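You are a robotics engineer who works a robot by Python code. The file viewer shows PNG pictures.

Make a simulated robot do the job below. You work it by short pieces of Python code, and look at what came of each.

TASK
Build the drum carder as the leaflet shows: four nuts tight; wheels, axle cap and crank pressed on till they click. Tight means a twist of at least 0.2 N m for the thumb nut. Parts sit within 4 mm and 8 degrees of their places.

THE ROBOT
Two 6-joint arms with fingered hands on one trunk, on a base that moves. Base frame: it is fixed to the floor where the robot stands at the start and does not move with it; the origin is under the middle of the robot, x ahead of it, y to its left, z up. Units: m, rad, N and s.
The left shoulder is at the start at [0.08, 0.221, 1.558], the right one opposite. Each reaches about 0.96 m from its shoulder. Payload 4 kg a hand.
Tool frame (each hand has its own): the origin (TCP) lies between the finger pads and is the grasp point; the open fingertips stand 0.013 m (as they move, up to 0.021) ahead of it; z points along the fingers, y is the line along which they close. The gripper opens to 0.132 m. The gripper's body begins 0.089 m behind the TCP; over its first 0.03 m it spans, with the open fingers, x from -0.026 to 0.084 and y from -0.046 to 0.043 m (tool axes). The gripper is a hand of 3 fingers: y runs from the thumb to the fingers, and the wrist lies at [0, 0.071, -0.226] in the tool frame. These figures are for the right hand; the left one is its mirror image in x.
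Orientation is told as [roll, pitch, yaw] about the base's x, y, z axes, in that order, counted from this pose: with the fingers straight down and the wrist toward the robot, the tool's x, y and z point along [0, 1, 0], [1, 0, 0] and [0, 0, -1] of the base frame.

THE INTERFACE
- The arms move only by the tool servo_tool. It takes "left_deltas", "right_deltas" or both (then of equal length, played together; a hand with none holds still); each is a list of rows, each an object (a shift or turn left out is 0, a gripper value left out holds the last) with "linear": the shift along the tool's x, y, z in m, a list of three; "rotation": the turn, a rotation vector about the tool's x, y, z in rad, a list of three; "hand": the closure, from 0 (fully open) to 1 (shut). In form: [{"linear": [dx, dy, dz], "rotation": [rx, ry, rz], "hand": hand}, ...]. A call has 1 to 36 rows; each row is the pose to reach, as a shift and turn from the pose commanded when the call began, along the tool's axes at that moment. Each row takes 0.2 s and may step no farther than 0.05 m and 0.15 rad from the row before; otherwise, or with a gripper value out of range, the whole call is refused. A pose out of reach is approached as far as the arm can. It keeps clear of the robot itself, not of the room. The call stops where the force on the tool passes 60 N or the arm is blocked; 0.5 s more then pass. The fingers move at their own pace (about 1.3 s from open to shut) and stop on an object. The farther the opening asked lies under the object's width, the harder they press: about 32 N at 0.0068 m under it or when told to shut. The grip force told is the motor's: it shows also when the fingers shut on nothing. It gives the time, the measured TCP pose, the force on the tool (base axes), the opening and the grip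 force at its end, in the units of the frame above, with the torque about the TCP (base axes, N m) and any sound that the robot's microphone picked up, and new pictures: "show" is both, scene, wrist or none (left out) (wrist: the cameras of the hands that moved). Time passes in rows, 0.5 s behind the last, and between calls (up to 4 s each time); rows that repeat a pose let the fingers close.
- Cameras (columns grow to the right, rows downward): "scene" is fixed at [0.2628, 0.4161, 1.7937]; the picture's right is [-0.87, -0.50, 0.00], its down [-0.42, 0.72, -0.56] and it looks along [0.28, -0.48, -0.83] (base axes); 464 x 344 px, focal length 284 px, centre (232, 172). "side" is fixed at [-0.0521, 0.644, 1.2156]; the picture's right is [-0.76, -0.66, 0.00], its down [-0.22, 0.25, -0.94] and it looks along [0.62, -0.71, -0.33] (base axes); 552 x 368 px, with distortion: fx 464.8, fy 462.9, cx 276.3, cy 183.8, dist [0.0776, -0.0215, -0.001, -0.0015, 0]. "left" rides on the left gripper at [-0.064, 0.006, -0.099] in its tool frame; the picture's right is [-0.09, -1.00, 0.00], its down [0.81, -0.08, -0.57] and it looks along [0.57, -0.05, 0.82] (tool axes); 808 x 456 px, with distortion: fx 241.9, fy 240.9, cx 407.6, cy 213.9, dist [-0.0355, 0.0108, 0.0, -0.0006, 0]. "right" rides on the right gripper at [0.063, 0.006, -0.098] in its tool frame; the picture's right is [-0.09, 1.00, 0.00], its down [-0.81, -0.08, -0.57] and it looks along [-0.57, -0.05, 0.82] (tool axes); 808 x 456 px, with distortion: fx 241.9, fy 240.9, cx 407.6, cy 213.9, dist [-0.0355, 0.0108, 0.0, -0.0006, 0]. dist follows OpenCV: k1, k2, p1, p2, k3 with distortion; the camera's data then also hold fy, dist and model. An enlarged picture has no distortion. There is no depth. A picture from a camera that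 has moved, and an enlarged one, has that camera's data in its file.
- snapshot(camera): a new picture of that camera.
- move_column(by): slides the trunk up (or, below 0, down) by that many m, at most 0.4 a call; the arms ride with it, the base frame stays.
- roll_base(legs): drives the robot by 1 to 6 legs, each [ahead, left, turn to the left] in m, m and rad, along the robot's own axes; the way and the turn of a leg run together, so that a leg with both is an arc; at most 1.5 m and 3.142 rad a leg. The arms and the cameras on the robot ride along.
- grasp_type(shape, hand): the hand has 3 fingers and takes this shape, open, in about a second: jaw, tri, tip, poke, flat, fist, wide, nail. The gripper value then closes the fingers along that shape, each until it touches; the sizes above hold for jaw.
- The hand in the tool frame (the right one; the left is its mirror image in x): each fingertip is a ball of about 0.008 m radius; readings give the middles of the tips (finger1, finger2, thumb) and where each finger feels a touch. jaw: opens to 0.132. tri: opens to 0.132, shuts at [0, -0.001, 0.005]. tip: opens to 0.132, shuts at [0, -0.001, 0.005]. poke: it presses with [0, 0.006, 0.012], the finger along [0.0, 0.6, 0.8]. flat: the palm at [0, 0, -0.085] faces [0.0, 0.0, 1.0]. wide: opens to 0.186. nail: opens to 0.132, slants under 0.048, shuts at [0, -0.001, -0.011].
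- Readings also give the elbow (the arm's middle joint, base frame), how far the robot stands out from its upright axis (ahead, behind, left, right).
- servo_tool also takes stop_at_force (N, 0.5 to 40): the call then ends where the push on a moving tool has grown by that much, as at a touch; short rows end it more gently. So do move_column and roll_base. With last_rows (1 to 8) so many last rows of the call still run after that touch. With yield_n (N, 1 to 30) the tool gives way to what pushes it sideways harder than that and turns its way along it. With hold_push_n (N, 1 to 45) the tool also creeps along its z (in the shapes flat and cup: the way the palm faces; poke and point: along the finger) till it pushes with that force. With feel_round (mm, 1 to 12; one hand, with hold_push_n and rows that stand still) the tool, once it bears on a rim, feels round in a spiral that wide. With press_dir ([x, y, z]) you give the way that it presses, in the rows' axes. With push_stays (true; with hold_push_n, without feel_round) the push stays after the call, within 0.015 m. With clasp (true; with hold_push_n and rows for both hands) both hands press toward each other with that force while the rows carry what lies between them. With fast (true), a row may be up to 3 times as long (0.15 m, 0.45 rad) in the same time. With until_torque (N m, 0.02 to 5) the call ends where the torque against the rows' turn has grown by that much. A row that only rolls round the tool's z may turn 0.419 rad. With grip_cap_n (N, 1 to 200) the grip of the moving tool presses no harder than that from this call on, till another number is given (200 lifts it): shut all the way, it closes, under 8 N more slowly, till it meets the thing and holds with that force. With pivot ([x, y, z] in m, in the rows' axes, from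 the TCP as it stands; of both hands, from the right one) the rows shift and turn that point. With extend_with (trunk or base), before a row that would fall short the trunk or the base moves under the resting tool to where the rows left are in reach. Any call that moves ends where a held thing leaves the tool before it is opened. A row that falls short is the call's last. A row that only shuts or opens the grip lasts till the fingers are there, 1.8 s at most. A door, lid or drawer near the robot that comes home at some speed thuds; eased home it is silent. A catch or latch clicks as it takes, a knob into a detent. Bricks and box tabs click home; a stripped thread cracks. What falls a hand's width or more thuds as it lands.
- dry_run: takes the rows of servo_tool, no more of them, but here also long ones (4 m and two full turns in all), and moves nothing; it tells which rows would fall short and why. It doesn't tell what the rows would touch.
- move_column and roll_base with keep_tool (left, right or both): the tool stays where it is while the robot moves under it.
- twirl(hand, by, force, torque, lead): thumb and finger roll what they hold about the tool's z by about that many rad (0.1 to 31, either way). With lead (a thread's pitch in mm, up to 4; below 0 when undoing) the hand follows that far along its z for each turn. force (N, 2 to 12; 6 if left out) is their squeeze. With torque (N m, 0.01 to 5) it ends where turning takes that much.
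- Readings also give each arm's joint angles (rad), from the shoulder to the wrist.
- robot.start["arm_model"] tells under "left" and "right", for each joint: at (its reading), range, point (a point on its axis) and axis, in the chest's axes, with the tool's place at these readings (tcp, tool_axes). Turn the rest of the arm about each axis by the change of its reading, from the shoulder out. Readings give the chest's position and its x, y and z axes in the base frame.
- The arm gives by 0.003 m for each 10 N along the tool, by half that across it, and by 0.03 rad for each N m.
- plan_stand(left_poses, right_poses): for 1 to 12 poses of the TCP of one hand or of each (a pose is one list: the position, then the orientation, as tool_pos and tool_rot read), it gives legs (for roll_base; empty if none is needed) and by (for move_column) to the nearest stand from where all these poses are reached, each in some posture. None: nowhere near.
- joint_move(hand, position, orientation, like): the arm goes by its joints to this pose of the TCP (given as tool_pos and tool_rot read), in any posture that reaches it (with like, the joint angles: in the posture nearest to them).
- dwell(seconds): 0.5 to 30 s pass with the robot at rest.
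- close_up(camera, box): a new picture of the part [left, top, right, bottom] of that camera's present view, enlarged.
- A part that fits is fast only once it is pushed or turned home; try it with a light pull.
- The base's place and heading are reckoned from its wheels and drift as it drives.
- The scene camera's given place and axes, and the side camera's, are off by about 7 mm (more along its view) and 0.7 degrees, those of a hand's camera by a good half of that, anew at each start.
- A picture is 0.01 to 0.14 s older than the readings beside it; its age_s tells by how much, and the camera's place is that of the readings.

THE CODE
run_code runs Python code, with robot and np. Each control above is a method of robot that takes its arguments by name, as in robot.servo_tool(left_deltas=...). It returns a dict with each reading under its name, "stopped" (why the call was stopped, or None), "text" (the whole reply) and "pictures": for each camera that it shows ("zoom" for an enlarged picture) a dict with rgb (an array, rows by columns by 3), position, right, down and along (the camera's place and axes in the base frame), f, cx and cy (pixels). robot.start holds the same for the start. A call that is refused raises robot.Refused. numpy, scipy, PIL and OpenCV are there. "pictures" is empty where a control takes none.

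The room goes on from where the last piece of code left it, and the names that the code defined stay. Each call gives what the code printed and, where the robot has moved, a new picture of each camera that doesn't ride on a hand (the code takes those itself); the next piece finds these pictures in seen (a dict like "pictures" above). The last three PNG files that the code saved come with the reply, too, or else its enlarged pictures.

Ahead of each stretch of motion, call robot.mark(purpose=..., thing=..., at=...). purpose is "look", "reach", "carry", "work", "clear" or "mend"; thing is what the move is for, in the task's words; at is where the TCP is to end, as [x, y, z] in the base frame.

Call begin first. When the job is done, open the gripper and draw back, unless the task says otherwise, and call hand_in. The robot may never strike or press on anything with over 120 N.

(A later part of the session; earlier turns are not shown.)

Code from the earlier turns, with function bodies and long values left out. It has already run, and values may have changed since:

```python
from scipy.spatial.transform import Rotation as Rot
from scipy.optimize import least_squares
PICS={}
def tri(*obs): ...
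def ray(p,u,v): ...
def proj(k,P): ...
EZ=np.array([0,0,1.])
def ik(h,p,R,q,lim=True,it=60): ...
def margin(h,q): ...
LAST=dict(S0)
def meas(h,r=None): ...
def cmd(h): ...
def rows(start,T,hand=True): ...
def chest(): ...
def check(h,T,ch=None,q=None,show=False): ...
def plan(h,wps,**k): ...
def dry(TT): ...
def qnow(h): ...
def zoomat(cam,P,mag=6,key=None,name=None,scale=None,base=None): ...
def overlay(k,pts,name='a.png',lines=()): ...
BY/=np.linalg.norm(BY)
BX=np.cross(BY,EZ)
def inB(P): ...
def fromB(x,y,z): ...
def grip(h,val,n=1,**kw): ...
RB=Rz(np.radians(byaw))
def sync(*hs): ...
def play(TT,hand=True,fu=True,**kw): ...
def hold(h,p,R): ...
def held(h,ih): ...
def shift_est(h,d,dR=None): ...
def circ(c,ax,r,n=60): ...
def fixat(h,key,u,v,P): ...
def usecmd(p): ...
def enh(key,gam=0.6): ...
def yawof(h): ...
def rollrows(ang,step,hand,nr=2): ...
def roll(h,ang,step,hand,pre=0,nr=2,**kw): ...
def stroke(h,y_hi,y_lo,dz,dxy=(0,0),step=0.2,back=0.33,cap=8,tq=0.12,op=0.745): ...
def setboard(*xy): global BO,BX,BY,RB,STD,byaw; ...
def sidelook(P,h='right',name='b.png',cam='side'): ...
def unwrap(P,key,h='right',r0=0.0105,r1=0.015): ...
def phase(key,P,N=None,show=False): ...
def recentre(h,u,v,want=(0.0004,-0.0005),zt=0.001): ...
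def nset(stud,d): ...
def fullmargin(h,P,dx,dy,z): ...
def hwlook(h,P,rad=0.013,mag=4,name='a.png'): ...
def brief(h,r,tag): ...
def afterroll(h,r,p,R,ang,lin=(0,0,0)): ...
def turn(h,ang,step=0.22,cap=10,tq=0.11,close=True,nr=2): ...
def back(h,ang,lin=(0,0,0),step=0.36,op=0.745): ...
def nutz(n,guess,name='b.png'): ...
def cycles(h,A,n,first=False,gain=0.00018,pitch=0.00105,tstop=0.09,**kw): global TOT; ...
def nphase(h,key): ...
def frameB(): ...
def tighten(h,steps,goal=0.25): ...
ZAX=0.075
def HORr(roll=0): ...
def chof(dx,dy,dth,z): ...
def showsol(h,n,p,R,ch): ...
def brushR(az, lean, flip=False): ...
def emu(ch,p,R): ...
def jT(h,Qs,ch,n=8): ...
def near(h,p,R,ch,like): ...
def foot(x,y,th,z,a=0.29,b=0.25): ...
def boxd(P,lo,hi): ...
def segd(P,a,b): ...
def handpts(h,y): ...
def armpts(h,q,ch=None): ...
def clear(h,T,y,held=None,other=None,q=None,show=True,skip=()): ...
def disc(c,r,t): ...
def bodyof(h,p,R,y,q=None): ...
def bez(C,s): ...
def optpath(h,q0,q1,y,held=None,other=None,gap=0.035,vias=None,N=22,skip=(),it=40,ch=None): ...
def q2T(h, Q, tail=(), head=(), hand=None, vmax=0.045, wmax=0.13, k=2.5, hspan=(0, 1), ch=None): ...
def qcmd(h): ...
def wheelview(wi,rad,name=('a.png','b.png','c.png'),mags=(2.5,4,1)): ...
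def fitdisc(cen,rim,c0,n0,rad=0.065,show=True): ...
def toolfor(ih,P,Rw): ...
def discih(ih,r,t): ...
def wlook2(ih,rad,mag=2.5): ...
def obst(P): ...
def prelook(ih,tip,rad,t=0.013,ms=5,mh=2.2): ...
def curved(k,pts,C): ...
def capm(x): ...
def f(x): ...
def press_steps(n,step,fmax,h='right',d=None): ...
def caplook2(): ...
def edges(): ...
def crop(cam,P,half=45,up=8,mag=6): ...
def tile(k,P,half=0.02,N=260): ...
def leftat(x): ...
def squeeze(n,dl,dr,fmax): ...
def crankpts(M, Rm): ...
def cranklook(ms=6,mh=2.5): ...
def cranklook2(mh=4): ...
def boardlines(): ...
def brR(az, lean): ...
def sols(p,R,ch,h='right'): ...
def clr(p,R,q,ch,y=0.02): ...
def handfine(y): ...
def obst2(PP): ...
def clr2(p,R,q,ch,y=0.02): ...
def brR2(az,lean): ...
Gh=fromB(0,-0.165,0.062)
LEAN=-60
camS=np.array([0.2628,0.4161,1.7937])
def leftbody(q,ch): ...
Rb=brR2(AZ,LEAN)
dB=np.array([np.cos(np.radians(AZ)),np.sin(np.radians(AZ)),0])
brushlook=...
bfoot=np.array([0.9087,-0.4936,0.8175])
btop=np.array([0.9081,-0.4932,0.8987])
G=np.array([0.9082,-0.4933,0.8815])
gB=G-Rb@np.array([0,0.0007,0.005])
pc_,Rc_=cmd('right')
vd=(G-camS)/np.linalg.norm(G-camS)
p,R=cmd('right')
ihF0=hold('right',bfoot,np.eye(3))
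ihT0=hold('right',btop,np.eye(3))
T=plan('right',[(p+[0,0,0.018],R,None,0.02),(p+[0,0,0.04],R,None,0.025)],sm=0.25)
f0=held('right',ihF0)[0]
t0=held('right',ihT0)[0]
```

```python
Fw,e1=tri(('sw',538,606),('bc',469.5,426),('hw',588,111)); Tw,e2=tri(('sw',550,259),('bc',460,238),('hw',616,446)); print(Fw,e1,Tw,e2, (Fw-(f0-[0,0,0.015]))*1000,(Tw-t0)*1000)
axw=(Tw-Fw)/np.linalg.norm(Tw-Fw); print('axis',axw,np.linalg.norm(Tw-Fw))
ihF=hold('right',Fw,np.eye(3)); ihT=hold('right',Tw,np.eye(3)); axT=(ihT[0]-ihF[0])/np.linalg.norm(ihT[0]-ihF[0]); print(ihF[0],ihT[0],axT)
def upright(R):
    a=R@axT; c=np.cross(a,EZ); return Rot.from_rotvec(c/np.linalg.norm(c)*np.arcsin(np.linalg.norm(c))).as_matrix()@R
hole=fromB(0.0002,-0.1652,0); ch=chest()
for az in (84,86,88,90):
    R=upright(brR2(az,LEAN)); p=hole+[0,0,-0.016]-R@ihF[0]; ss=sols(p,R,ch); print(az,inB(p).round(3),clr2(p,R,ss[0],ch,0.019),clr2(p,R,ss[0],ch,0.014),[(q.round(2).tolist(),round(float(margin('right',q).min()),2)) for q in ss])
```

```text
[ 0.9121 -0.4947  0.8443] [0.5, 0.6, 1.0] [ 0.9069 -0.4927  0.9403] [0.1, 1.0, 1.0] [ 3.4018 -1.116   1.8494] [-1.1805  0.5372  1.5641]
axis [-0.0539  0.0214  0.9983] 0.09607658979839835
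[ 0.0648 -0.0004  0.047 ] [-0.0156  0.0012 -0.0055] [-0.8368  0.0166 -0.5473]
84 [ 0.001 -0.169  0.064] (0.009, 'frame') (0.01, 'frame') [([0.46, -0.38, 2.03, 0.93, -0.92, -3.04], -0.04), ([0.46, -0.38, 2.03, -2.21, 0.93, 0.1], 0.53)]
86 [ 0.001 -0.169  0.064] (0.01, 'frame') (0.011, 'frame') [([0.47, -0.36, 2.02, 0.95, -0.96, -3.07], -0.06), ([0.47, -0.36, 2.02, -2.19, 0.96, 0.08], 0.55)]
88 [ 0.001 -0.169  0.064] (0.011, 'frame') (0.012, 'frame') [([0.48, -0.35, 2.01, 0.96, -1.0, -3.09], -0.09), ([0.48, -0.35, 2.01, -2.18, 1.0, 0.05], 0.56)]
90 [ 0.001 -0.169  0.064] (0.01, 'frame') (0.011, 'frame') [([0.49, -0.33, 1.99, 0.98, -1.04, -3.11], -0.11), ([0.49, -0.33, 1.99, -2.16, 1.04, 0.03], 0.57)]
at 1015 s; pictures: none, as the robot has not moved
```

```python
RH=upright(brR2(88,LEAN)); pH=hole-RH@ihF[0]
Pb=np.array([ihF[0]+axT*s for s in(0.005,0.03,0.06,0.09,0.115)]); HB=(np.repeat(Pb,2,0),np.repeat([0.006,0.007,0.008,0.007,0.009],2))
p,R=cmd('right'); ch=chest()
q0=near('right',p+[0,0,0.012]-0.01*dB,R,ch,qnow('right')); via=pH+[0,0,0.03]-0.05*BY
q1=near('right',via,RH,ch,[0.48,-0.35,2.01,-2.18,1.0,0.05]); print(q0.round(2),q1.round(2))
Q=optpath('right',q0,q1,0.014,held=HB,gap=0.04)
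T=q2T('right',Q,head=[(p+[0,0,0.012]-0.01*dB,R,1)],tail=[(pH+[0,0,0.018]-0.008*BY,RH,0.4),(pH+[0,0,0.011],RH,0.25)],vmax=0.04,wmax=0.11)
check('right',T); clear('right',T,0.014,held=HB); dry({'right':T})
q=qnow('right')
for t in T:
    q,e=ik('right',ch[1].T@(t[0]-ch[0]),ch[1].T@t[1],q,lim=False); print(t[0].round(3),'foot z',(t[0]+t[1]@ihF[0])[2].round(3),'tilt',np.degrees(np.arccos((t[1]@axT)[2])).round(0),q.round(2))
```

```text
[ 0.84  0.44  1.21 -0.65 -0.59 -1.21] [ 0.67 -0.32  2.12 -2.15  1.24  0.06]
 opt cost 0.0159 len 0.563 viol 0.002
 check right 24 rows; margin(row,joint) (np.float64(0.45), 18, 2) max dq 0.14 ik err 0.0 q end [ 0.48 -0.34  2.08 -2.22  1.05  0.13]
 clear right {'frame': (np.float64(-0.009), 23, 8), 'board': (np.float64(0.01), 23, 17), 'nuts': (np.float64(0.01), 23, 5), 'mat': (np.float64(0.03), 0, 17), 'table': (np.float64(0.034), 23, 17), 'drum': (np.float64(0.042), 23, 4), 'wall': (np.float64(0.046), 0, 4)}
 dry: every row is in reach
right fingertips at the last pose, as now bent (base frame): [[0.537, 0.0, 0.901], [0.538, 0.014, 0.922], [0.563, 0.005, 0.912]]
[ 0.9   -0.492  0.928] foot z 0.849 tilt 4.0 [ 0.84  0.45  1.16 -0.69 -0.56 -1.16]
[ 0.891 -0.481  0.934] foot z 0.855 tilt 6.0 [ 0.83  0.4   1.23 -0.7  -0.53 -1.17]
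[ 0.876 -0.458  0.94 ] foot z 0.862 tilt 11.0 [ 0.83  0.31  1.33 -0.74 -0.46 -1.13]
[ 0.86  -0.431  0.941] foot z 0.864 tilt 15.0 [ 0.82  0.22  1.41 -0.83 -0.35 -1.05]
[ 0.84  -0.401  0.94 ] foot z 0.865 tilt 20.0 [ 0.81  0.13  1.47 -0.94 -0.23 -0.94]
[ 0.82  -0.37   0.938] foot z 0.866 tilt 23.0 [ 0.81  0.05  1.52 -1.08 -0.1  -0.82]
[ 0.799 -0.34   0.937] foot z 0.866 tilt 25.0 [ 0.82 -0.01  1.57 -1.21  0.02 -0.7 ]
[ 0.778 -0.311  0.937] foot z 0.866 tilt 26.0 [ 0.84 -0.07  1.62 -1.35  0.15 -0.58]
[ 0.758 -0.285  0.937] foot z 0.866 tilt 26.0 [ 0.86 -0.11  1.68 -1.48  0.26 -0.47]
[ 0.737 -0.259  0.937] foot z 0.866 tilt 25.0 [ 0.87 -0.16  1.73 -1.6   0.39 -0.37]
[ 0.716 -0.234  0.938] foot z 0.865 tilt 23.0 [ 0.89 -0.19  1.79 -1.7   0.51 -0.29]
[ 0.696 -0.21   0.94 ] foot z 0.866 tilt 21.0 [ 0.9  -0.22  1.85 -1.8   0.63 -0.21]
[ 0.676 -0.188  0.942] foot z 0.866 tilt 18.0 [ 0.89 -0.24  1.91 -1.88  0.74 -0.14]
[ 0.656 -0.165  0.944] foot z 0.867 tilt 15.0 [ 0.88 -0.26  1.96 -1.95  0.85 -0.09]
[ 0.636 -0.142  0.946] foot z 0.868 tilt 12.0 [ 0.86 -0.27  2.01 -2.    0.95 -0.04]
[ 0.617 -0.119  0.947] foot z 0.868 tilt 9.0 [ 0.83 -0.28  2.05 -2.04  1.04 -0.01]
[ 0.596 -0.095  0.946] foot z 0.866 tilt 6.0 [ 0.79 -0.29  2.08 -2.08  1.12  0.02]
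[ 0.575 -0.072  0.941] foot z 0.861 tilt 3.0 [ 0.73 -0.3   2.11 -2.12  1.19  0.04]
[ 0.56  -0.051  0.935] foot z 0.855 tilt 1.0 [ 0.67 -0.32  2.12 -2.15  1.21  0.06]
[ 0.554 -0.033  0.93 ] foot z 0.85 tilt 0.0 [ 0.61 -0.33  2.11 -2.17  1.18  0.08]
[ 0.555 -0.019  0.925] foot z 0.845 tilt 0.0 [ 0.56 -0.34  2.11 -2.19  1.13  0.1 ]
[ 0.556 -0.008  0.92 ] foot z 0.84 tilt 0.0 [ 0.51 -0.34  2.1  -2.21  1.08  0.12]
[ 0.556 -0.002  0.917] foot z 0.837 tilt 0.0 [ 0.49 -0.34  2.09 -2.21  1.06  0.13]
[0.556 0.    0.915] foot z 0.835 tilt 0.0 [ 0.48 -0.34  2.08 -2.22  1.05  0.13]
at 1015 s; pictures: scene, side
```

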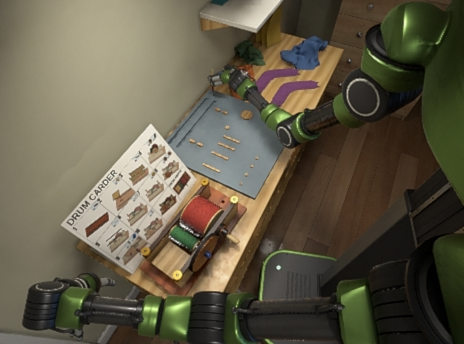

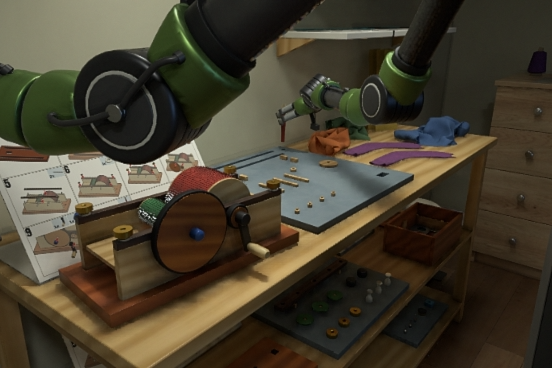

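```python
rr=robot.dry_run(right_deltas=rows(cmd('right'),T+[(pH-[0,0,0.018],RH,1.0)])); print(rr['text'])
if 'every row' in rr['text']:
    T=q2T('right',Q,head=[(p+[0,0,0.012]-0.01*dB,R,1)],tail=[(pH+[0,0,0.016]-0.014*BY,RH,0.4)],vmax=0.04,wmax=0.11)
    robot.mark(purpose='carry',thing='brush',at=list(map(float,pH-[0,0,0.016])))
    r=play({'right':T},fu=False); print('cmd-meas',(cmd('right')[0]-meas('right')[0])*1000,LAST['right_fingertips']); sync('right')
    def holelook(mh=2.0):
        F=held('right',ihF)[0]; Tp=held('right',ihT)[0]; ax=(Tp-F)/np.linalg.norm(Tp-F); L=[circ(F,ax,0.0058),circ(Tp,ax,0.0062),circ(hole,EZ,0.007)]; print('foot B',(inB(F)*1000).round(1))
        z=zoomat('right',F+0.035*ax,mag=1.3,key='hw0',scale=1.5); usecmd(z); enh('hw0',0.7); overlay('hw0',{},'a.png',L); print('hand foot',proj('hw0',F).round(1),'top',proj('hw0',Tp).round(1),'hole',proj('hw0',hole).round(1))
        zoomat('scene',F+0.04*ax,mag=6,key='bc',scale=2); enh('bc',0.7); overlay('bc',{},'b.png',L); print('scene foot',proj('bc',F).round(1),'top',proj('bc',Tp).round(1),'hole',proj('bc',hole).round(1))
        zoomat('side',Tp,mag=6,key='sw',scale=2); enh('sw',0.7); overlay('sw',{},'c.png',L+[circ(Tp+0.03*ax,ax,0.008)]); print('side top',proj('sw',Tp).round(1),proj('sw',Tp+0.03*ax).round(1))
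    holelook()
```

```text
every row is in reach
right fingertips at the last pose, as now bent (base frame): [[0.537, 0.0, 0.872], [0.538, 0.014, 0.893], [0.563, 0.005, 0.883]]
t 1021.2 stopped: None | chest z 1.3864
  right [ 0.5533 -0.0119  0.9183] rpy [-56.61  -1.09 177.84] F [1.0, 0.5, -0.1] T [-0.01, 0.0, -0.01] w 0.0063 gf 6.2 q [ 0.54 -0.35  2.1  -2.2   1.1   0.1 ]
  > right_touch: [[0.0068, 0.0068, 0.0045], [-0.0076, 0.006, 0.0038], [-0.0007, -0.0032, 0.0038]]
  > right joints allow a turn about the tool's z of: [1.571, -1.92]
cmd-meas [ 1.8312 -2.0859  1.9505] [[0.0121, 0.0104, 0.0048], [-0.0115, 0.0107, 0.0037], [0.0002, -0.0088, 0.0029]]
foot B [  -1.9 -177.5   14. ]
hand foot [593.3 106.8] top [623.3 443.7] hole [585.  87.]
scene foot [471.8 409.7] top [460.5 253.7] hole [445.5 456. ]
side top [548.1 375.2] [546.  201.3]
at 1021 s; pictures: scene, side, a.png, b.png, c.png
```

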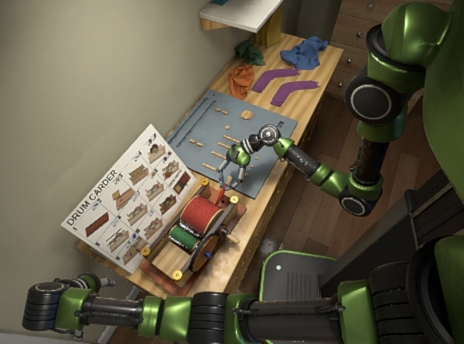

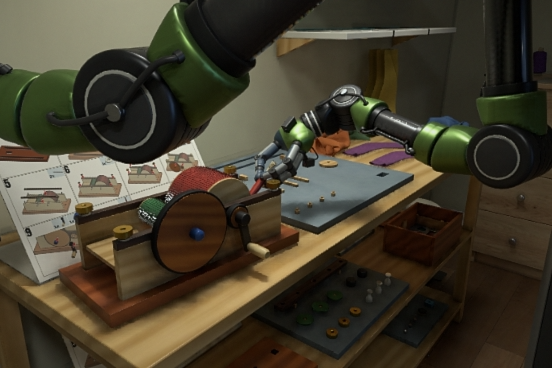

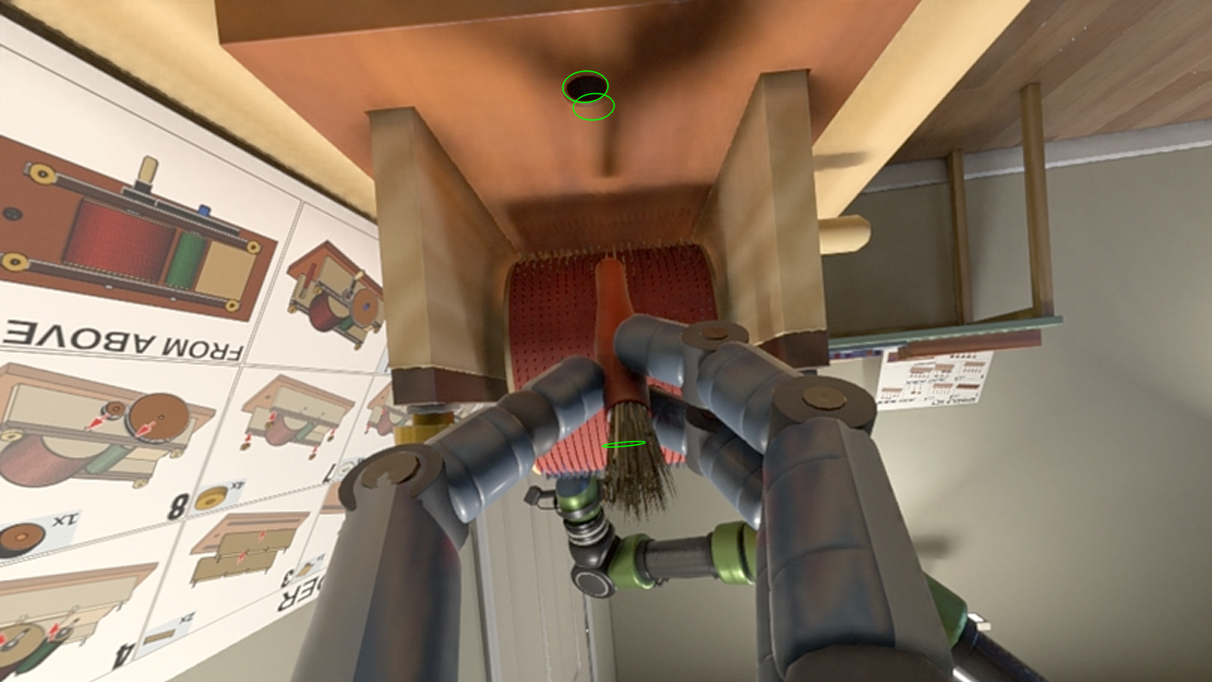

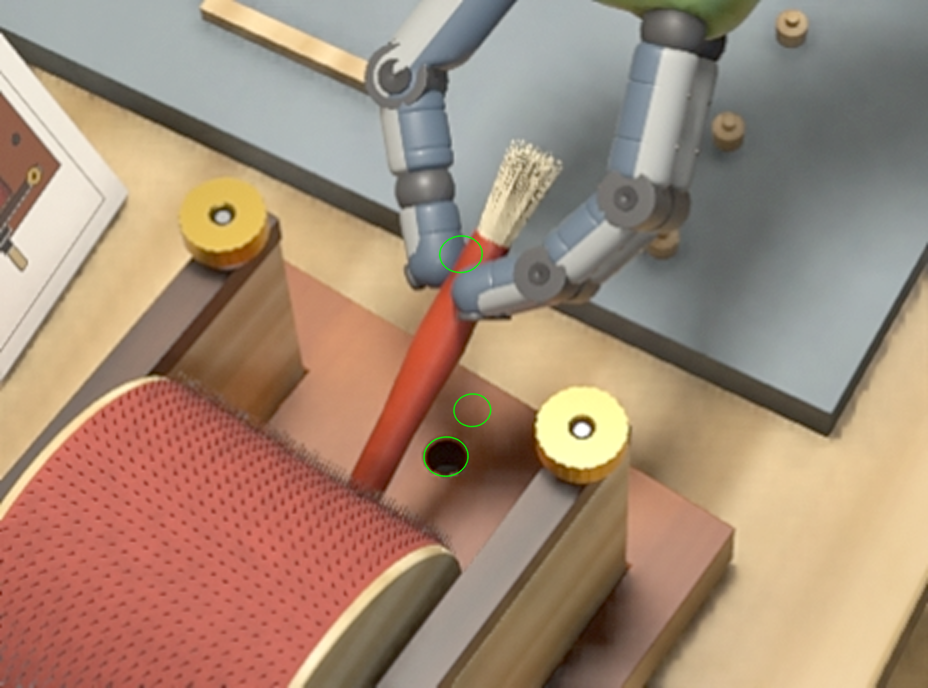

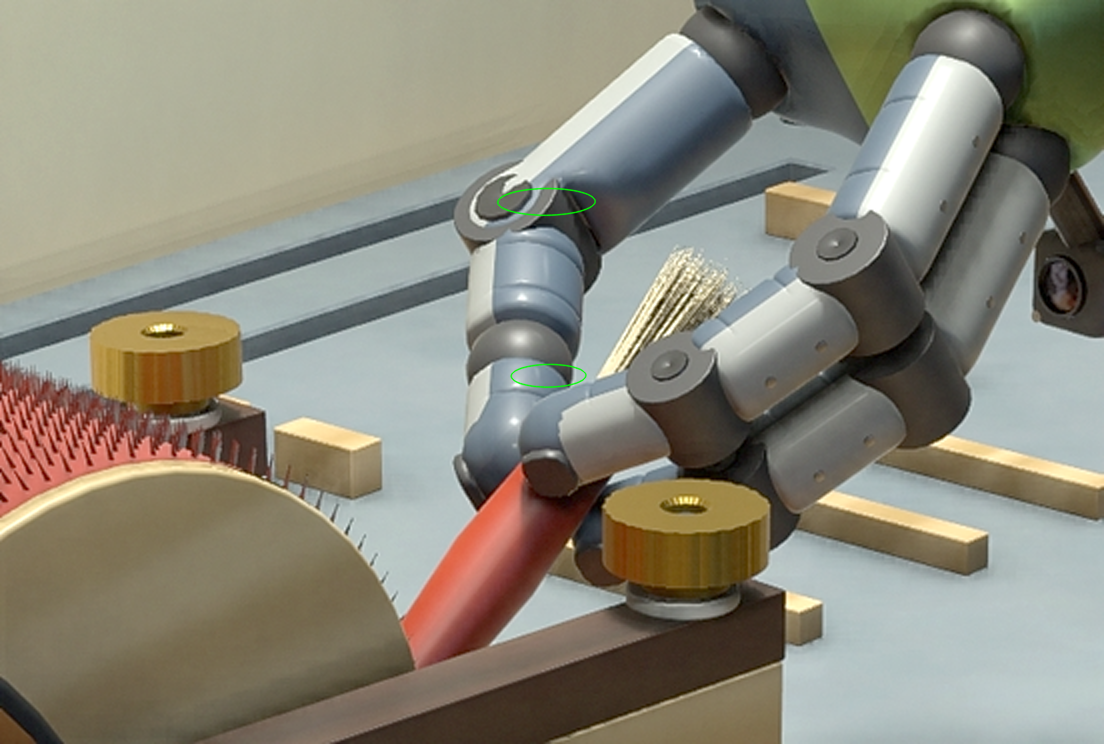

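```python
def fitbrush(obs_lines,obs_top,obs_foot=(),L=0.0955):
    # obs_lines: points on the axis; obs_top / obs_foot: end points
    def f(x):
        Tp=x[:3]; a=x[3:]/np.linalg.norm(x[3:]); F=Tp-L*a; r=[(np.linalg.norm(x[3:])-1)*0.1]
        for P,ob in((Tp,obs_top),(F,obs_foot)):
            for k,u,v in ob: o,d=ray(PICS[k],u,v); r+=list(np.cross(P-o,d))
        for k,u,v in obs_lines: o,d=ray(PICS[k],u,v); n=np.cross(d,a); r.append((Tp-o)@n/np.linalg.norm(n))
        return np.array(r)
    p,R=cmd('right'); s=least_squares(f,np.r_[p,-R[:,2]+0.2*EZ]); a=s.x[3:]/np.linalg.norm(s.x[3:]); print('res mm',(s.fun*1000).round(1)); return s.x[:3]-L*a,s.x[:3],a
Fw,Tw,aw=fitbrush([('bc',371,482),('bc',432,350),('sw',432,645),('sw',505,548),('sw',705,275),('bc',535,160)],[('bc',491,238),('hw0',627,402)],[('hw0',610,262)])
p,R=cmd('right'); print('foot B',inB(Fw)*1000,'top B',inB(Tw)*1000,'axis B',aw@RB); print('in tool foot',R.T@(Fw-p),'top',R.T@(Tw-p),'axis',R.T@aw,np.degrees(np.arccos(-(R.T@aw)[2])))
b=inB(Fw); print('foot to large drum axis',np.hypot(b[1]+0.0461,b[2]-ZAX))
z=zoomat('right',Fw*0.5+Tw*0.5,mag=3,key='hw',scale=1.5); usecmd(z); enh('hw',0.6); overlay('hw',{},'a.png',[circ(Fw,aw,0.0058),circ(Tw,aw,0.0062),circ(Fw+0.061*aw,aw,0.0079)])
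print(LAST['right_fingertips'],LAST['right_force'])
```

```text
res mm [ 0.  -1.3 -0.2 -0.3 -1.9  0.1  1.  -0.5  0.3  0.7 -0.3  1.   1.   0.9  1.3 -1.3]
foot B [  -1.4888 -115.8746   39.6763] top B [  -2.833  -189.9048   99.9919] axis B [-0.0141 -0.7752  0.6316]
in tool foot [ 0.0095 -0.0023  0.0844] top [-0.0001  0.0025 -0.0105] axis [-0.1004  0.0503 -0.9937] 6.4497754937979055
foot to large drum axis 0.07820652021302303
[[0.0121, 0.0104, 0.0048], [-0.0115, 0.0107, 0.0037], [0.0002, -0.0088, 0.0029]] [1.0, 0.5, -0.1]
at 1021 s; pictures: a.png
```

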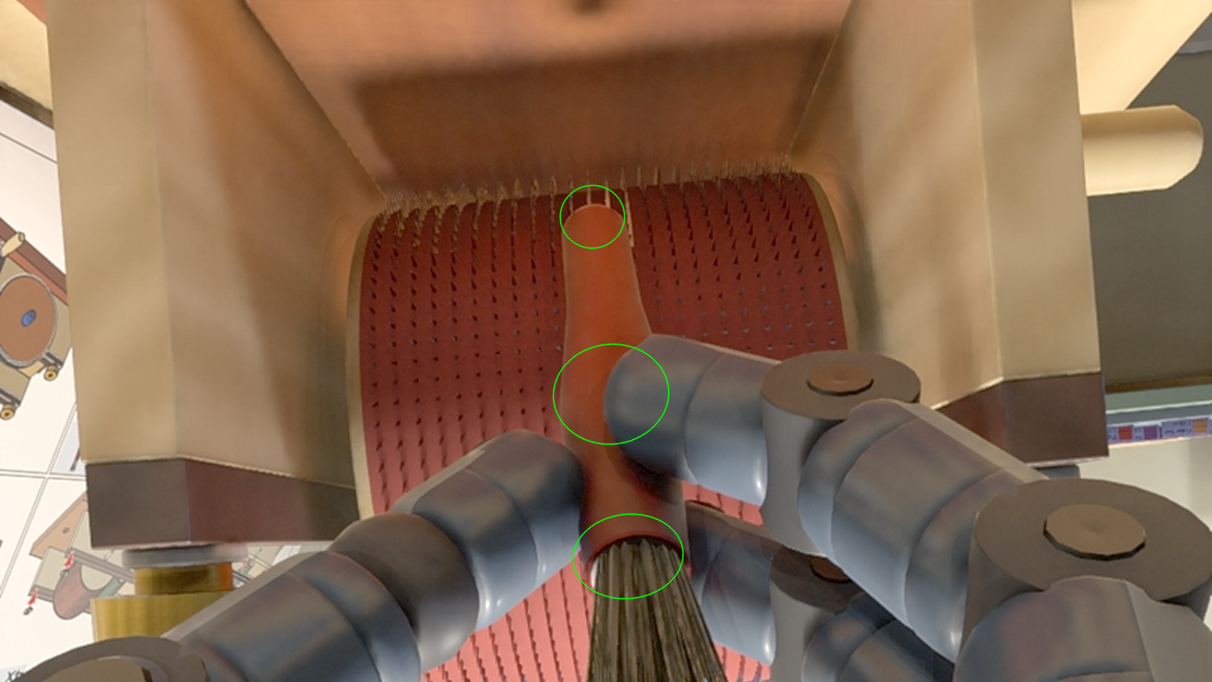

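```python
ihF=hold('right',Fw+np.array([0,0,0.0]),np.eye(3)); ihT=hold('right',Tw,np.eye(3))
# the hand camera shows the brush about 1.5 mm nearer along its own axis
axT=(ihT[0]-ihF[0])/np.linalg.norm(ihT[0]-ihF[0]); ihF=(ihF[0]+0.0015*axT,ihF[1]); ihT=(ihT[0]+0.0015*axT,ihT[1])
ch=chest(); qn=qnow('right'); print(qn.round(2))
for az in range(-135,1,15):
    R=upright(brR(az,0)); line='%d '%az
    for dz in (0.008,-0.008,-0.015):
        p=hole+[0,0,dz]-R@ihF[0]; ss=sols(p,R,ch); line+=str(clr2(p,R,ss[0],ch,0.015))
    print(line,[(q.round(2).tolist(),round(float(margin('right',q).min()),2)) for q in ss])
```

```text
[ 0.54 -0.35  2.1  -2.2   1.1   0.1 ]
-135 (0.003, 'nuts')(-0.0, 'nuts')(-0.001, 'nuts') [([-0.24, -0.1, 2.1, -0.63, -1.74, -1.91], 0.27), ([-0.24, -0.1, 2.1, 2.52, 1.74, 1.23], 0.27)]
-120 (0.003, 'nuts')(0.0, 'nuts')(-0.001, 'nuts') [([-0.21, -0.13, 2.14, -0.52, -1.59, -2.14], 0.42), ([-0.21, -0.13, 2.14, 2.62, 1.59, 1.0], 0.24)]
-105 (0.006, 'nuts')(0.003, 'nuts')(0.002, 'nuts') [([-0.16, -0.15, 2.16, -0.38, -1.47, -2.39], 0.41), ([-0.16, -0.15, 2.16, 2.76, 1.47, 0.76], 0.1)]
-90 (0.0, 'nuts')(-0.003, 'nuts')(-0.005, 'nuts') [([-0.11, -0.16, 2.17, -0.21, -1.38, -2.66], 0.34), ([-0.11, -0.16, 2.17, 2.93, 1.39, 0.48], -0.07)]
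-75 (-0.001, 'nuts')(-0.007, 'nuts')(-0.008, 'nuts') [([-0.06, -0.16, 2.17, -0.02, -1.35, -2.95], 0.05), ([-0.06, -0.16, 2.17, 3.12, 1.35, 0.19], -0.26)]
-60 (0.004, 'nuts')(-0.001, 'nuts')(-0.004, 'nuts') [([-0.01, -0.15, 2.15, 0.17, -1.38, 3.05], -0.05), ([-0.01, -0.15, 2.15, -2.97, 1.38, -0.09], -0.11)]
-45 (0.013, 'nuts')(0.01, 'nuts')(0.008, 'nuts') [([0.03, -0.12, 2.13, 0.35, -1.45, 2.78], 0.22), ([0.03, -0.12, 2.13, -2.8, 1.45, -0.36], 0.07)]
-30 (0.013, 'drum')(0.008, 'drum')(0.007, 'drum') [([0.06, -0.08, 2.09, 0.49, -1.55, 2.54], 0.45), ([0.06, -0.08, 2.09, -2.66, 1.55, -0.6], 0.21)]
-15 (0.01, 'drum')(0.005, 'drum')(0.004, 'drum') [([0.07, -0.04, 2.05, 0.59, -1.68, 2.32], 0.33), ([0.07, -0.04, 2.05, -2.55, 1.68, -0.82], 0.31)]
0 (0.009, 'drum')(0.004, 'drum')(0.003, 'drum') [([0.07, -0.0, 2.01, 0.67, -1.82, 2.13], 0.19), ([0.07, -0.0, 2.01, -2.47, 1.82, -1.02], 0.19)]
at 1021 s; pictures: none, as the robot has not moved
```

```python
RH=upright(brR(-39,0)); pH=hole-RH@ihF[0]; p,R=cmd('right')
Rm_=Rot.from_rotvec(0.5*Rot.from_matrix(RH@R.T).as_rotvec()).as_matrix()@R
T=plan('right',[(0.5*(p+pH+[0,0,0.009])+[0,0,0.008],Rm_),(pH+[0,0,0.009],RH)],v=0.05,w=0.5,sm=0.5)
q=qnow('right')
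for t in T:
    q,e=ik('right',ch[1].T@(t[0]-ch[0]),ch[1].T@t[1],q,lim=False); F=t[0]+t[1]@ihF[0]; o=obst2(np.array([F,F+0.03*t[1]@axT])); k=min(o,key=lambda k:o[k].min())
    print(inB(t[0]).round(3),'foot',inB(F).round(3),k,round(o[k].min()-0.006,3),clr2(t[0],t[1],q,ch,0.011),q.round(2))
dry({'right':T+[(pH-[0,0,0.016],RH,1.0)]})
```

```text
[-0.001 -0.181  0.094] foot [-0.002 -0.117  0.04 ] drum 0.009 (0.023, 'nuts') [ 0.52 -0.34  2.09 -2.21  1.1   0.1 ]
[-0.001 -0.18   0.095] foot [-0.003 -0.119  0.038] drum 0.011 (0.023, 'frame') [ 0.51 -0.32  2.1  -2.23  1.12  0.08]
[-0.001 -0.179  0.096] foot [-0.005 -0.121  0.036] drum 0.014 (0.02, 'nuts') [ 0.48 -0.3   2.11 -2.26  1.16  0.05]
[-0.    -0.177  0.097] foot [-0.007 -0.124  0.033] drum 0.018 (0.016, 'nuts') [ 0.45 -0.28  2.12 -2.3   1.21  0.01]
[-0.    -0.176  0.098] foot [-0.008 -0.127  0.031] drum 0.022 (0.012, 'nuts') [ 0.42 -0.25  2.14 -2.33  1.25 -0.02]
[-0.    -0.175  0.099] foot [-0.009 -0.13   0.029] board 0.023 (0.009, 'nuts') [ 0.39 -0.23  2.15 -2.37  1.29 -0.05]
[-0.    -0.173  0.1  ] foot [-0.01  -0.134  0.027] board 0.021 (0.008, 'nuts') [ 0.36 -0.21  2.16 -2.41  1.33 -0.09]
[-0.    -0.172  0.1  ] foot [-0.01  -0.138  0.025] board 0.019 (0.006, 'nuts') [ 0.32 -0.18  2.16 -2.45  1.37 -0.13]
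[ 0.    -0.171  0.1  ] foot [-0.01  -0.142  0.022] board 0.016 (0.006, 'nuts') [ 0.28 -0.16  2.17 -2.49  1.4  -0.17]
[ 0.    -0.169  0.099] foot [-0.009 -0.146  0.019] board 0.013 (0.006, 'nuts') [ 0.24 -0.15  2.17 -2.53  1.43 -0.21]
[ 0.    -0.168  0.097] foot [-0.008 -0.15   0.016] board 0.01 (0.007, 'nuts') [ 0.2  -0.13  2.17 -2.57  1.46 -0.26]
[ 0.    -0.167  0.096] foot [-0.006 -0.154  0.014] board 0.008 (0.009, 'nuts') [ 0.16 -0.11  2.17 -2.61  1.49 -0.3 ]
[ 0.    -0.165  0.095] foot [-0.004 -0.158  0.012] board 0.006 (0.012, 'nuts') [ 0.12 -0.1   2.17 -2.66  1.51 -0.35]
[ 0.001 -0.164  0.093] foot [-0.002 -0.162  0.01 ] board 0.004 (0.015, 'nuts') [ 0.08 -0.09  2.17 -2.7   1.54 -0.39]
[ 0.001 -0.163  0.093] foot [-0.    -0.164  0.009] board 0.003 (0.017, 'nuts') [ 0.05 -0.08  2.17 -2.73  1.55 -0.42]
[ 0.001 -0.163  0.092] foot [ 0.    -0.165  0.009] board 0.003 (0.018, 'drum') [ 0.04 -0.08  2.16 -2.74  1.55 -0.43]
 dry: every row is in reach
right fingertips at the last pose, as now bent (base frame): [[0.555, -0.009, 0.887], [0.536, 0.005, 0.89], [0.558, 0.014, 0.889]]
at 1021 s; pictures: scene, side
```

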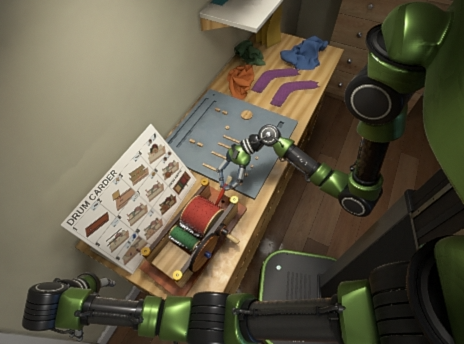

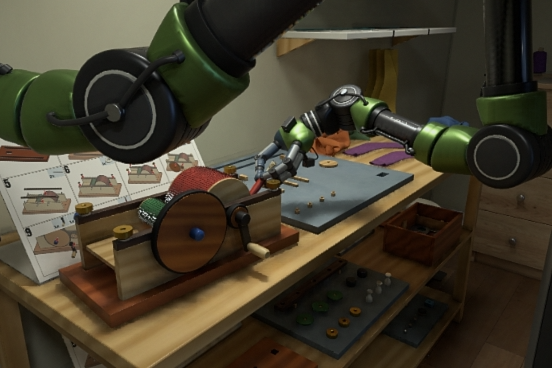

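```python
T=plan('right',[(0.5*(p+pH+[0,0,0.009])+[0,0,0.016]+0.004*BX,Rm_),(pH+[0,0,0.009],RH)],v=0.05,w=0.5,sm=0.5)
q=qnow('right'); cl=[]
for t in T:
    q,e=ik('right',ch[1].T@(t[0]-ch[0]),ch[1].T@t[1],q,lim=False); F=t[0]+t[1]@ihF[0]; cl.append((clr2(t[0],t[1],q,ch,0.011)[0],round(float(obst2(np.array([F]))['drum'][0]-0.006),3)))
print(cl)
robot.mark(purpose='mend',thing='brush',at=list(map(float,pH+[0,0,0.009])))
r=play({'right':T},fu=False,grip_cap_n=4); print('cmd-meas',(cmd('right')[0]-meas('right')[0])*1000,LAST['right_fingertips']); sync('right')
def holelook():
    F=held('right',ihF)[0]; Tp=held('right',ihT)[0]; ax=(Tp-F)/np.linalg.norm(Tp-F); L=[circ(F,ax,0.0058),circ(Tp,ax,0.0062),circ(hole,EZ,0.007)]; print('foot B',(inB(F)*1000).round(1))
    z=zoomat('right',F+0.035*ax,mag=3.5,key='hw0',scale=1.5); usecmd(z); enh('hw0',0.6); overlay('hw0',{},'a.png',L); print('hand foot',proj('hw0',F).round(1),'top',proj('hw0',Tp).round(1),'hole',proj('hw0',hole).round(1))
    zoomat('scene',F+0.04*ax,mag=6,key='bc',scale=2); enh('bc',0.7); overlay('bc',{},'b.png',L); print('scene foot',proj('bc',F).round(1),'top',proj('bc',Tp).round(1),'hole',proj('bc',hole).round(1))
    zoomat('side',Tp,mag=6,key='sw',scale=2); enh('sw',0.7); overlay('sw',{},'c.png',L+[circ(Tp+0.03*ax,ax,0.008)]); print('side top',proj('sw',Tp).round(1),proj('sw',Tp+0.03*ax).round(1))
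holelook()
```

```text
[(0.023, 0.009), (0.023, 0.011), (0.019, 0.013), (0.015, 0.016), (0.012, 0.02), (0.01, 0.023), (0.009, 0.027), (0.008, 0.031), (0.007, 0.036), (0.007, 0.042), (0.007, 0.047), (0.008, 0.052), (0.011, 0.058), (0.015, 0.062), (0.017, 0.065), (0.018, 0.066)]
t 1024.7 stopped: None | chest z 1.3864
  right [0.5555 0.0053 0.9175] rpy [  -5.79   -2.46 -128.92] F [0.1, 0.1, -0.9] T [0.0, 0.06, 0.01] w 0.0057 gf 4.4 q [ 0.05 -0.09  2.18 -2.73  1.56 -0.43]
  > right_touch: [[0.0062, 0.0067, 0.0049], [-0.0061, 0.0069, 0.0051], [0.0012, -0.0028, 0.0031]]
  > right joints allow a turn about the tool's z of: [0.175, -0.873]
cmd-meas [ 0.243   0.7632 -0.8457] [[0.0122, 0.0104, 0.0053], [-0.0121, 0.0094, 0.0056], [-0.0005, -0.01, 0.0032]]
foot B [   0.3 -165.5    9.8]
hand foot [606.1 217.6] top [648.3 619.6] hole [603.2 194.5]
scene foot [468.5 404.5] top [458.5 250.5] hole [469.5 419.8]
side top [552.1 372.2] [551.5 198.5]
at 1025 s; pictures: scene, side, a.png, b.png, c.png
```

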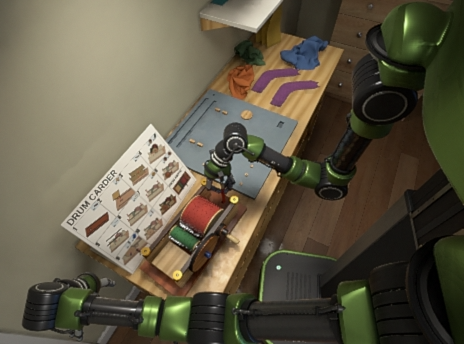

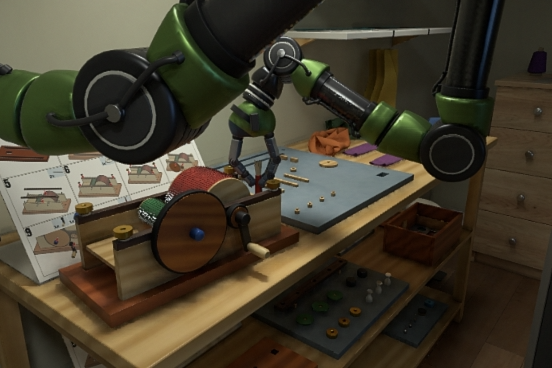

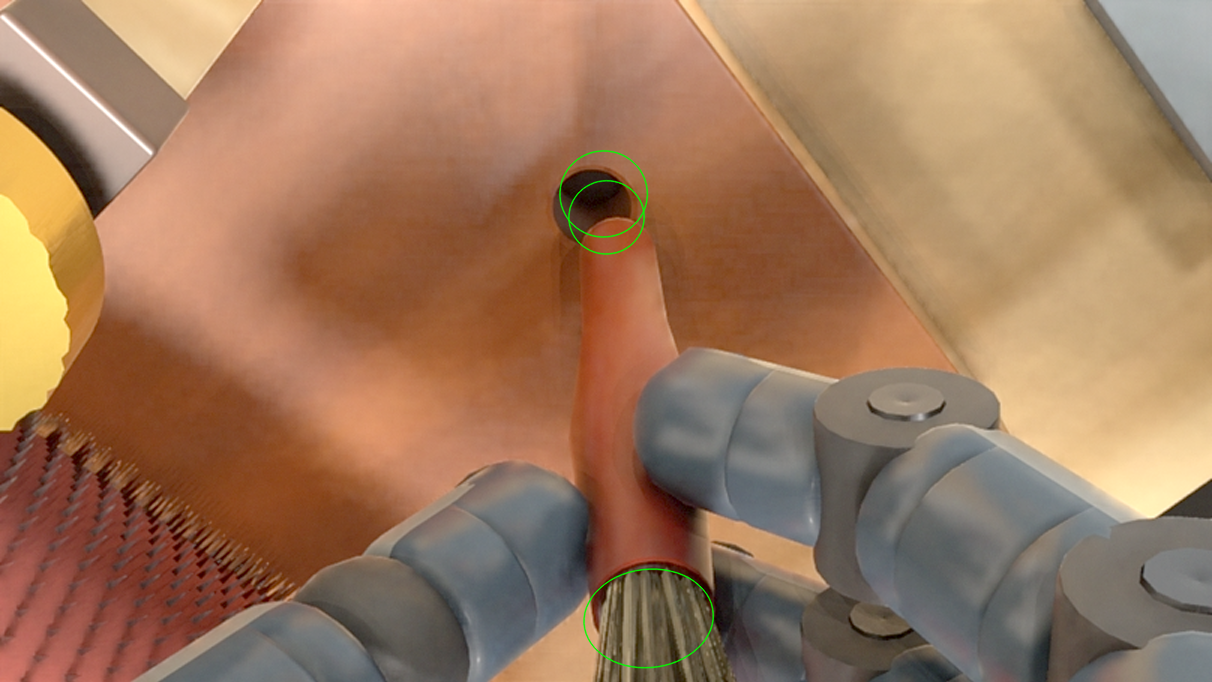

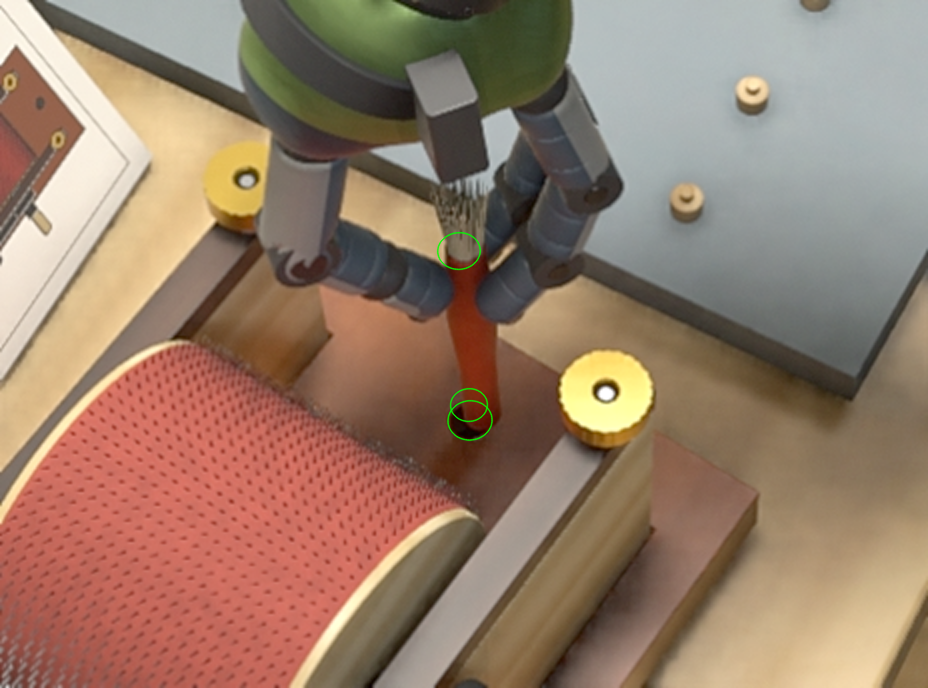

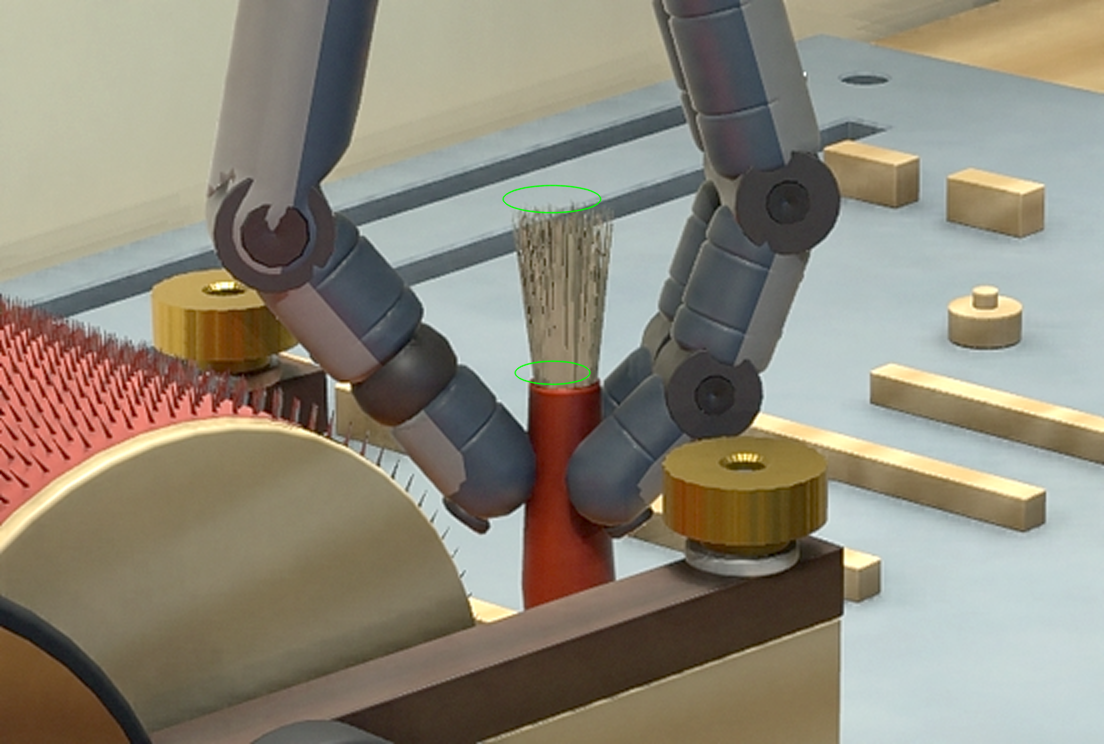

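```python
fixat('right','hw0',594,207,hole); usecmd(PICS['hw0'])
Fw,Tw,aw=fitbrush([('sw',568,590),('sw',562,212),('bc',473,330)],[('bc',467,254),('hw0',653,612),('sw',565,386)],[('hw0',616,251),('bc',483,414)])
print('foot B',inB(Fw)*1000,'top B',inB(Tw)*1000,'axis B',aw@RB)
p,R=cmd('right'); print(R.T@(Fw-p),R.T@(Tw-p))
print(tri(('hw0',616,251),('bc',483,414)), inB(tri(('hw0',616,251),('bc',483,414))[0])*1000)
overlay('hw0',{},'a.png',[circ(Fw,aw,0.0058),circ(Tw,aw,0.0062),circ(hole,EZ,0.007)])
overlay('bc',{},'b.png',[circ(Fw,aw,0.0058),circ(Tw,aw,0.0062),circ(hole,EZ,0.007)])
```

```text
shift est mm [ 0.4 -2.5  0. ]
res mm [ 0.   0.2  0.5 -0.2 -0.3 -0.4  0.  -0.  -0.   0.   0.5  0.2 -0.1 -0.7 -0.2 -0.1  0.1  0.   0.2]
foot B [  -4.8155 -165.5221    7.3669] top B [  -1.3083 -167.8134  102.775 ] axis B [ 0.0367 -0.024   0.999 ]
[ 0.0035 -0.001   0.086 ] [-0.0019  0.003  -0.0093]
(array([0.5502, 0.004 , 0.833 ]), [0.3, 0.3]) [  -4.824  -165.4965    8.6877]
at 1025 s; pictures: a.png, b.png
```

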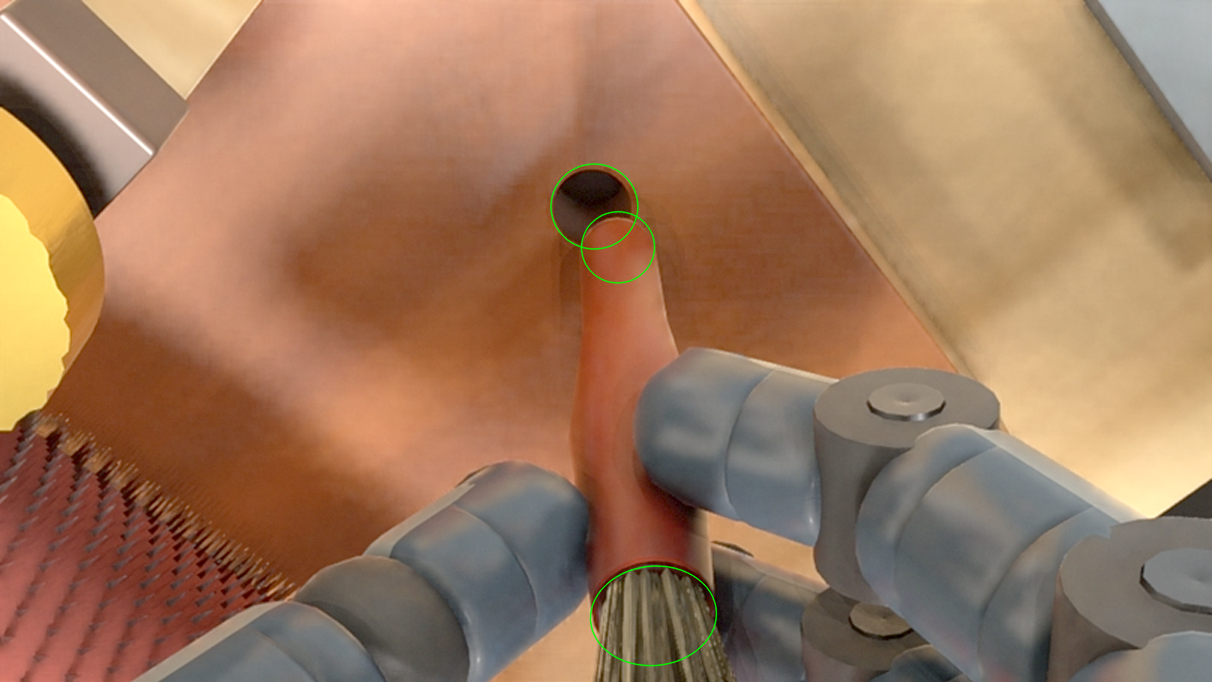

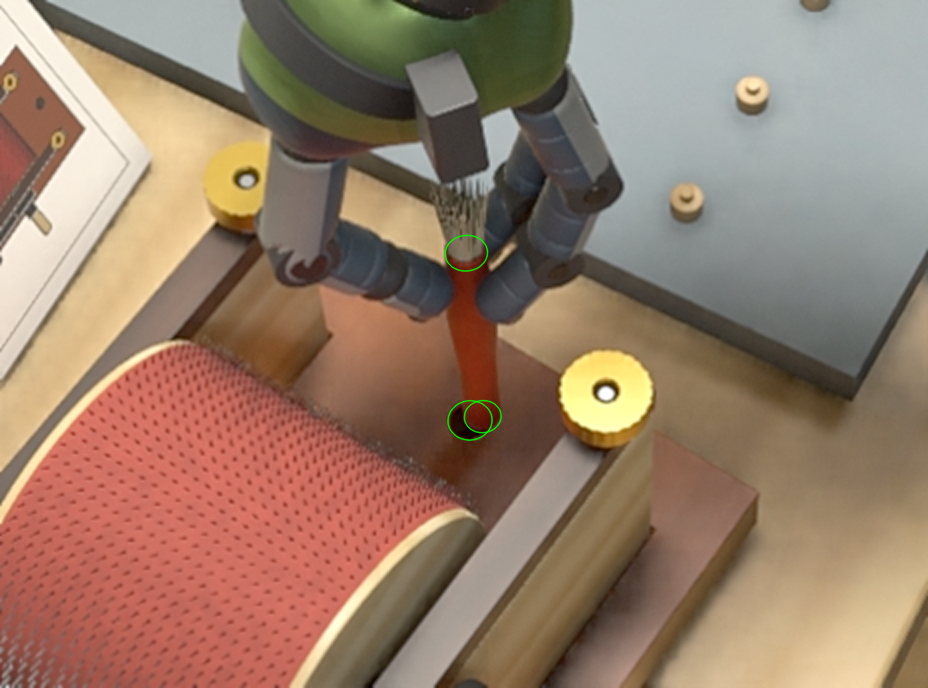

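```python
ihF=hold('right',Fw+[0,0,0.0005],np.eye(3)); ihT=hold('right',Tw,np.eye(3)); axT=(ihT[0]-ihF[0])/np.linalg.norm(ihT[0]-ihF[0])
p,R=cmd('right'); RH=upright(R); pH=hole-RH@ihF[0]
print(clr2(pH-[0,0,0.016],RH,qnow('right'),ch,0.011), near('right',pH-[0,0,0.016],RH,ch,qnow('right')).round(2))
robot.mark(purpose='carry',thing='brush',at=list(map(float,pH-[0,0,0.015])))
T=plan('right',[(pH+[0,0,0.004],RH,None,0.012),(pH-[0,0,0.009],RH,None,0.012)],w=0.1,sm=0.2)
r=play({'right':T},fu=False,stop_at_force=2); print(LAST['right_fingertips']); holelook()
```

```text
(0.013, 'drum') [ 0.02 -0.12  2.13 -2.77  1.46 -0.47]
t 1026.9 stopped: None | chest z 1.3864
  right [0.5591 0.0069 0.9004] rpy [  -3.38   -2.35 -129.03] F [0.1, -0.5, 0.0] T [-0.02, -0.01, -0.02] w 0.0048 gf 3.0 q [ 0.02 -0.12  2.16 -2.78  1.48 -0.46]
  > right_touch: [[0.0064, 0.0071, 0.0045], [-0.006, 0.0069, 0.0051], [0.0011, -0.0033, 0.0056]]
  > right joints allow a turn about the tool's z of: [0.0, -1.047]
[[0.0122, 0.0104, 0.0053], [-0.0121, 0.0111, 0.0038], [-0.0008, -0.0095, 0.0043]]
foot B [   0.2 -165.2   -9. ]
hand foot [598.9 251.3] top [634.4 622.3] hole [601.  273.9]
scene foot [470.5 401.9] top [458.9 256.4] hole [469.4 389. ]
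side top [548.6 369.1] [546.7 197.1]
at 1027 s; pictures: scene, side, a.png, b.png, c.png
```

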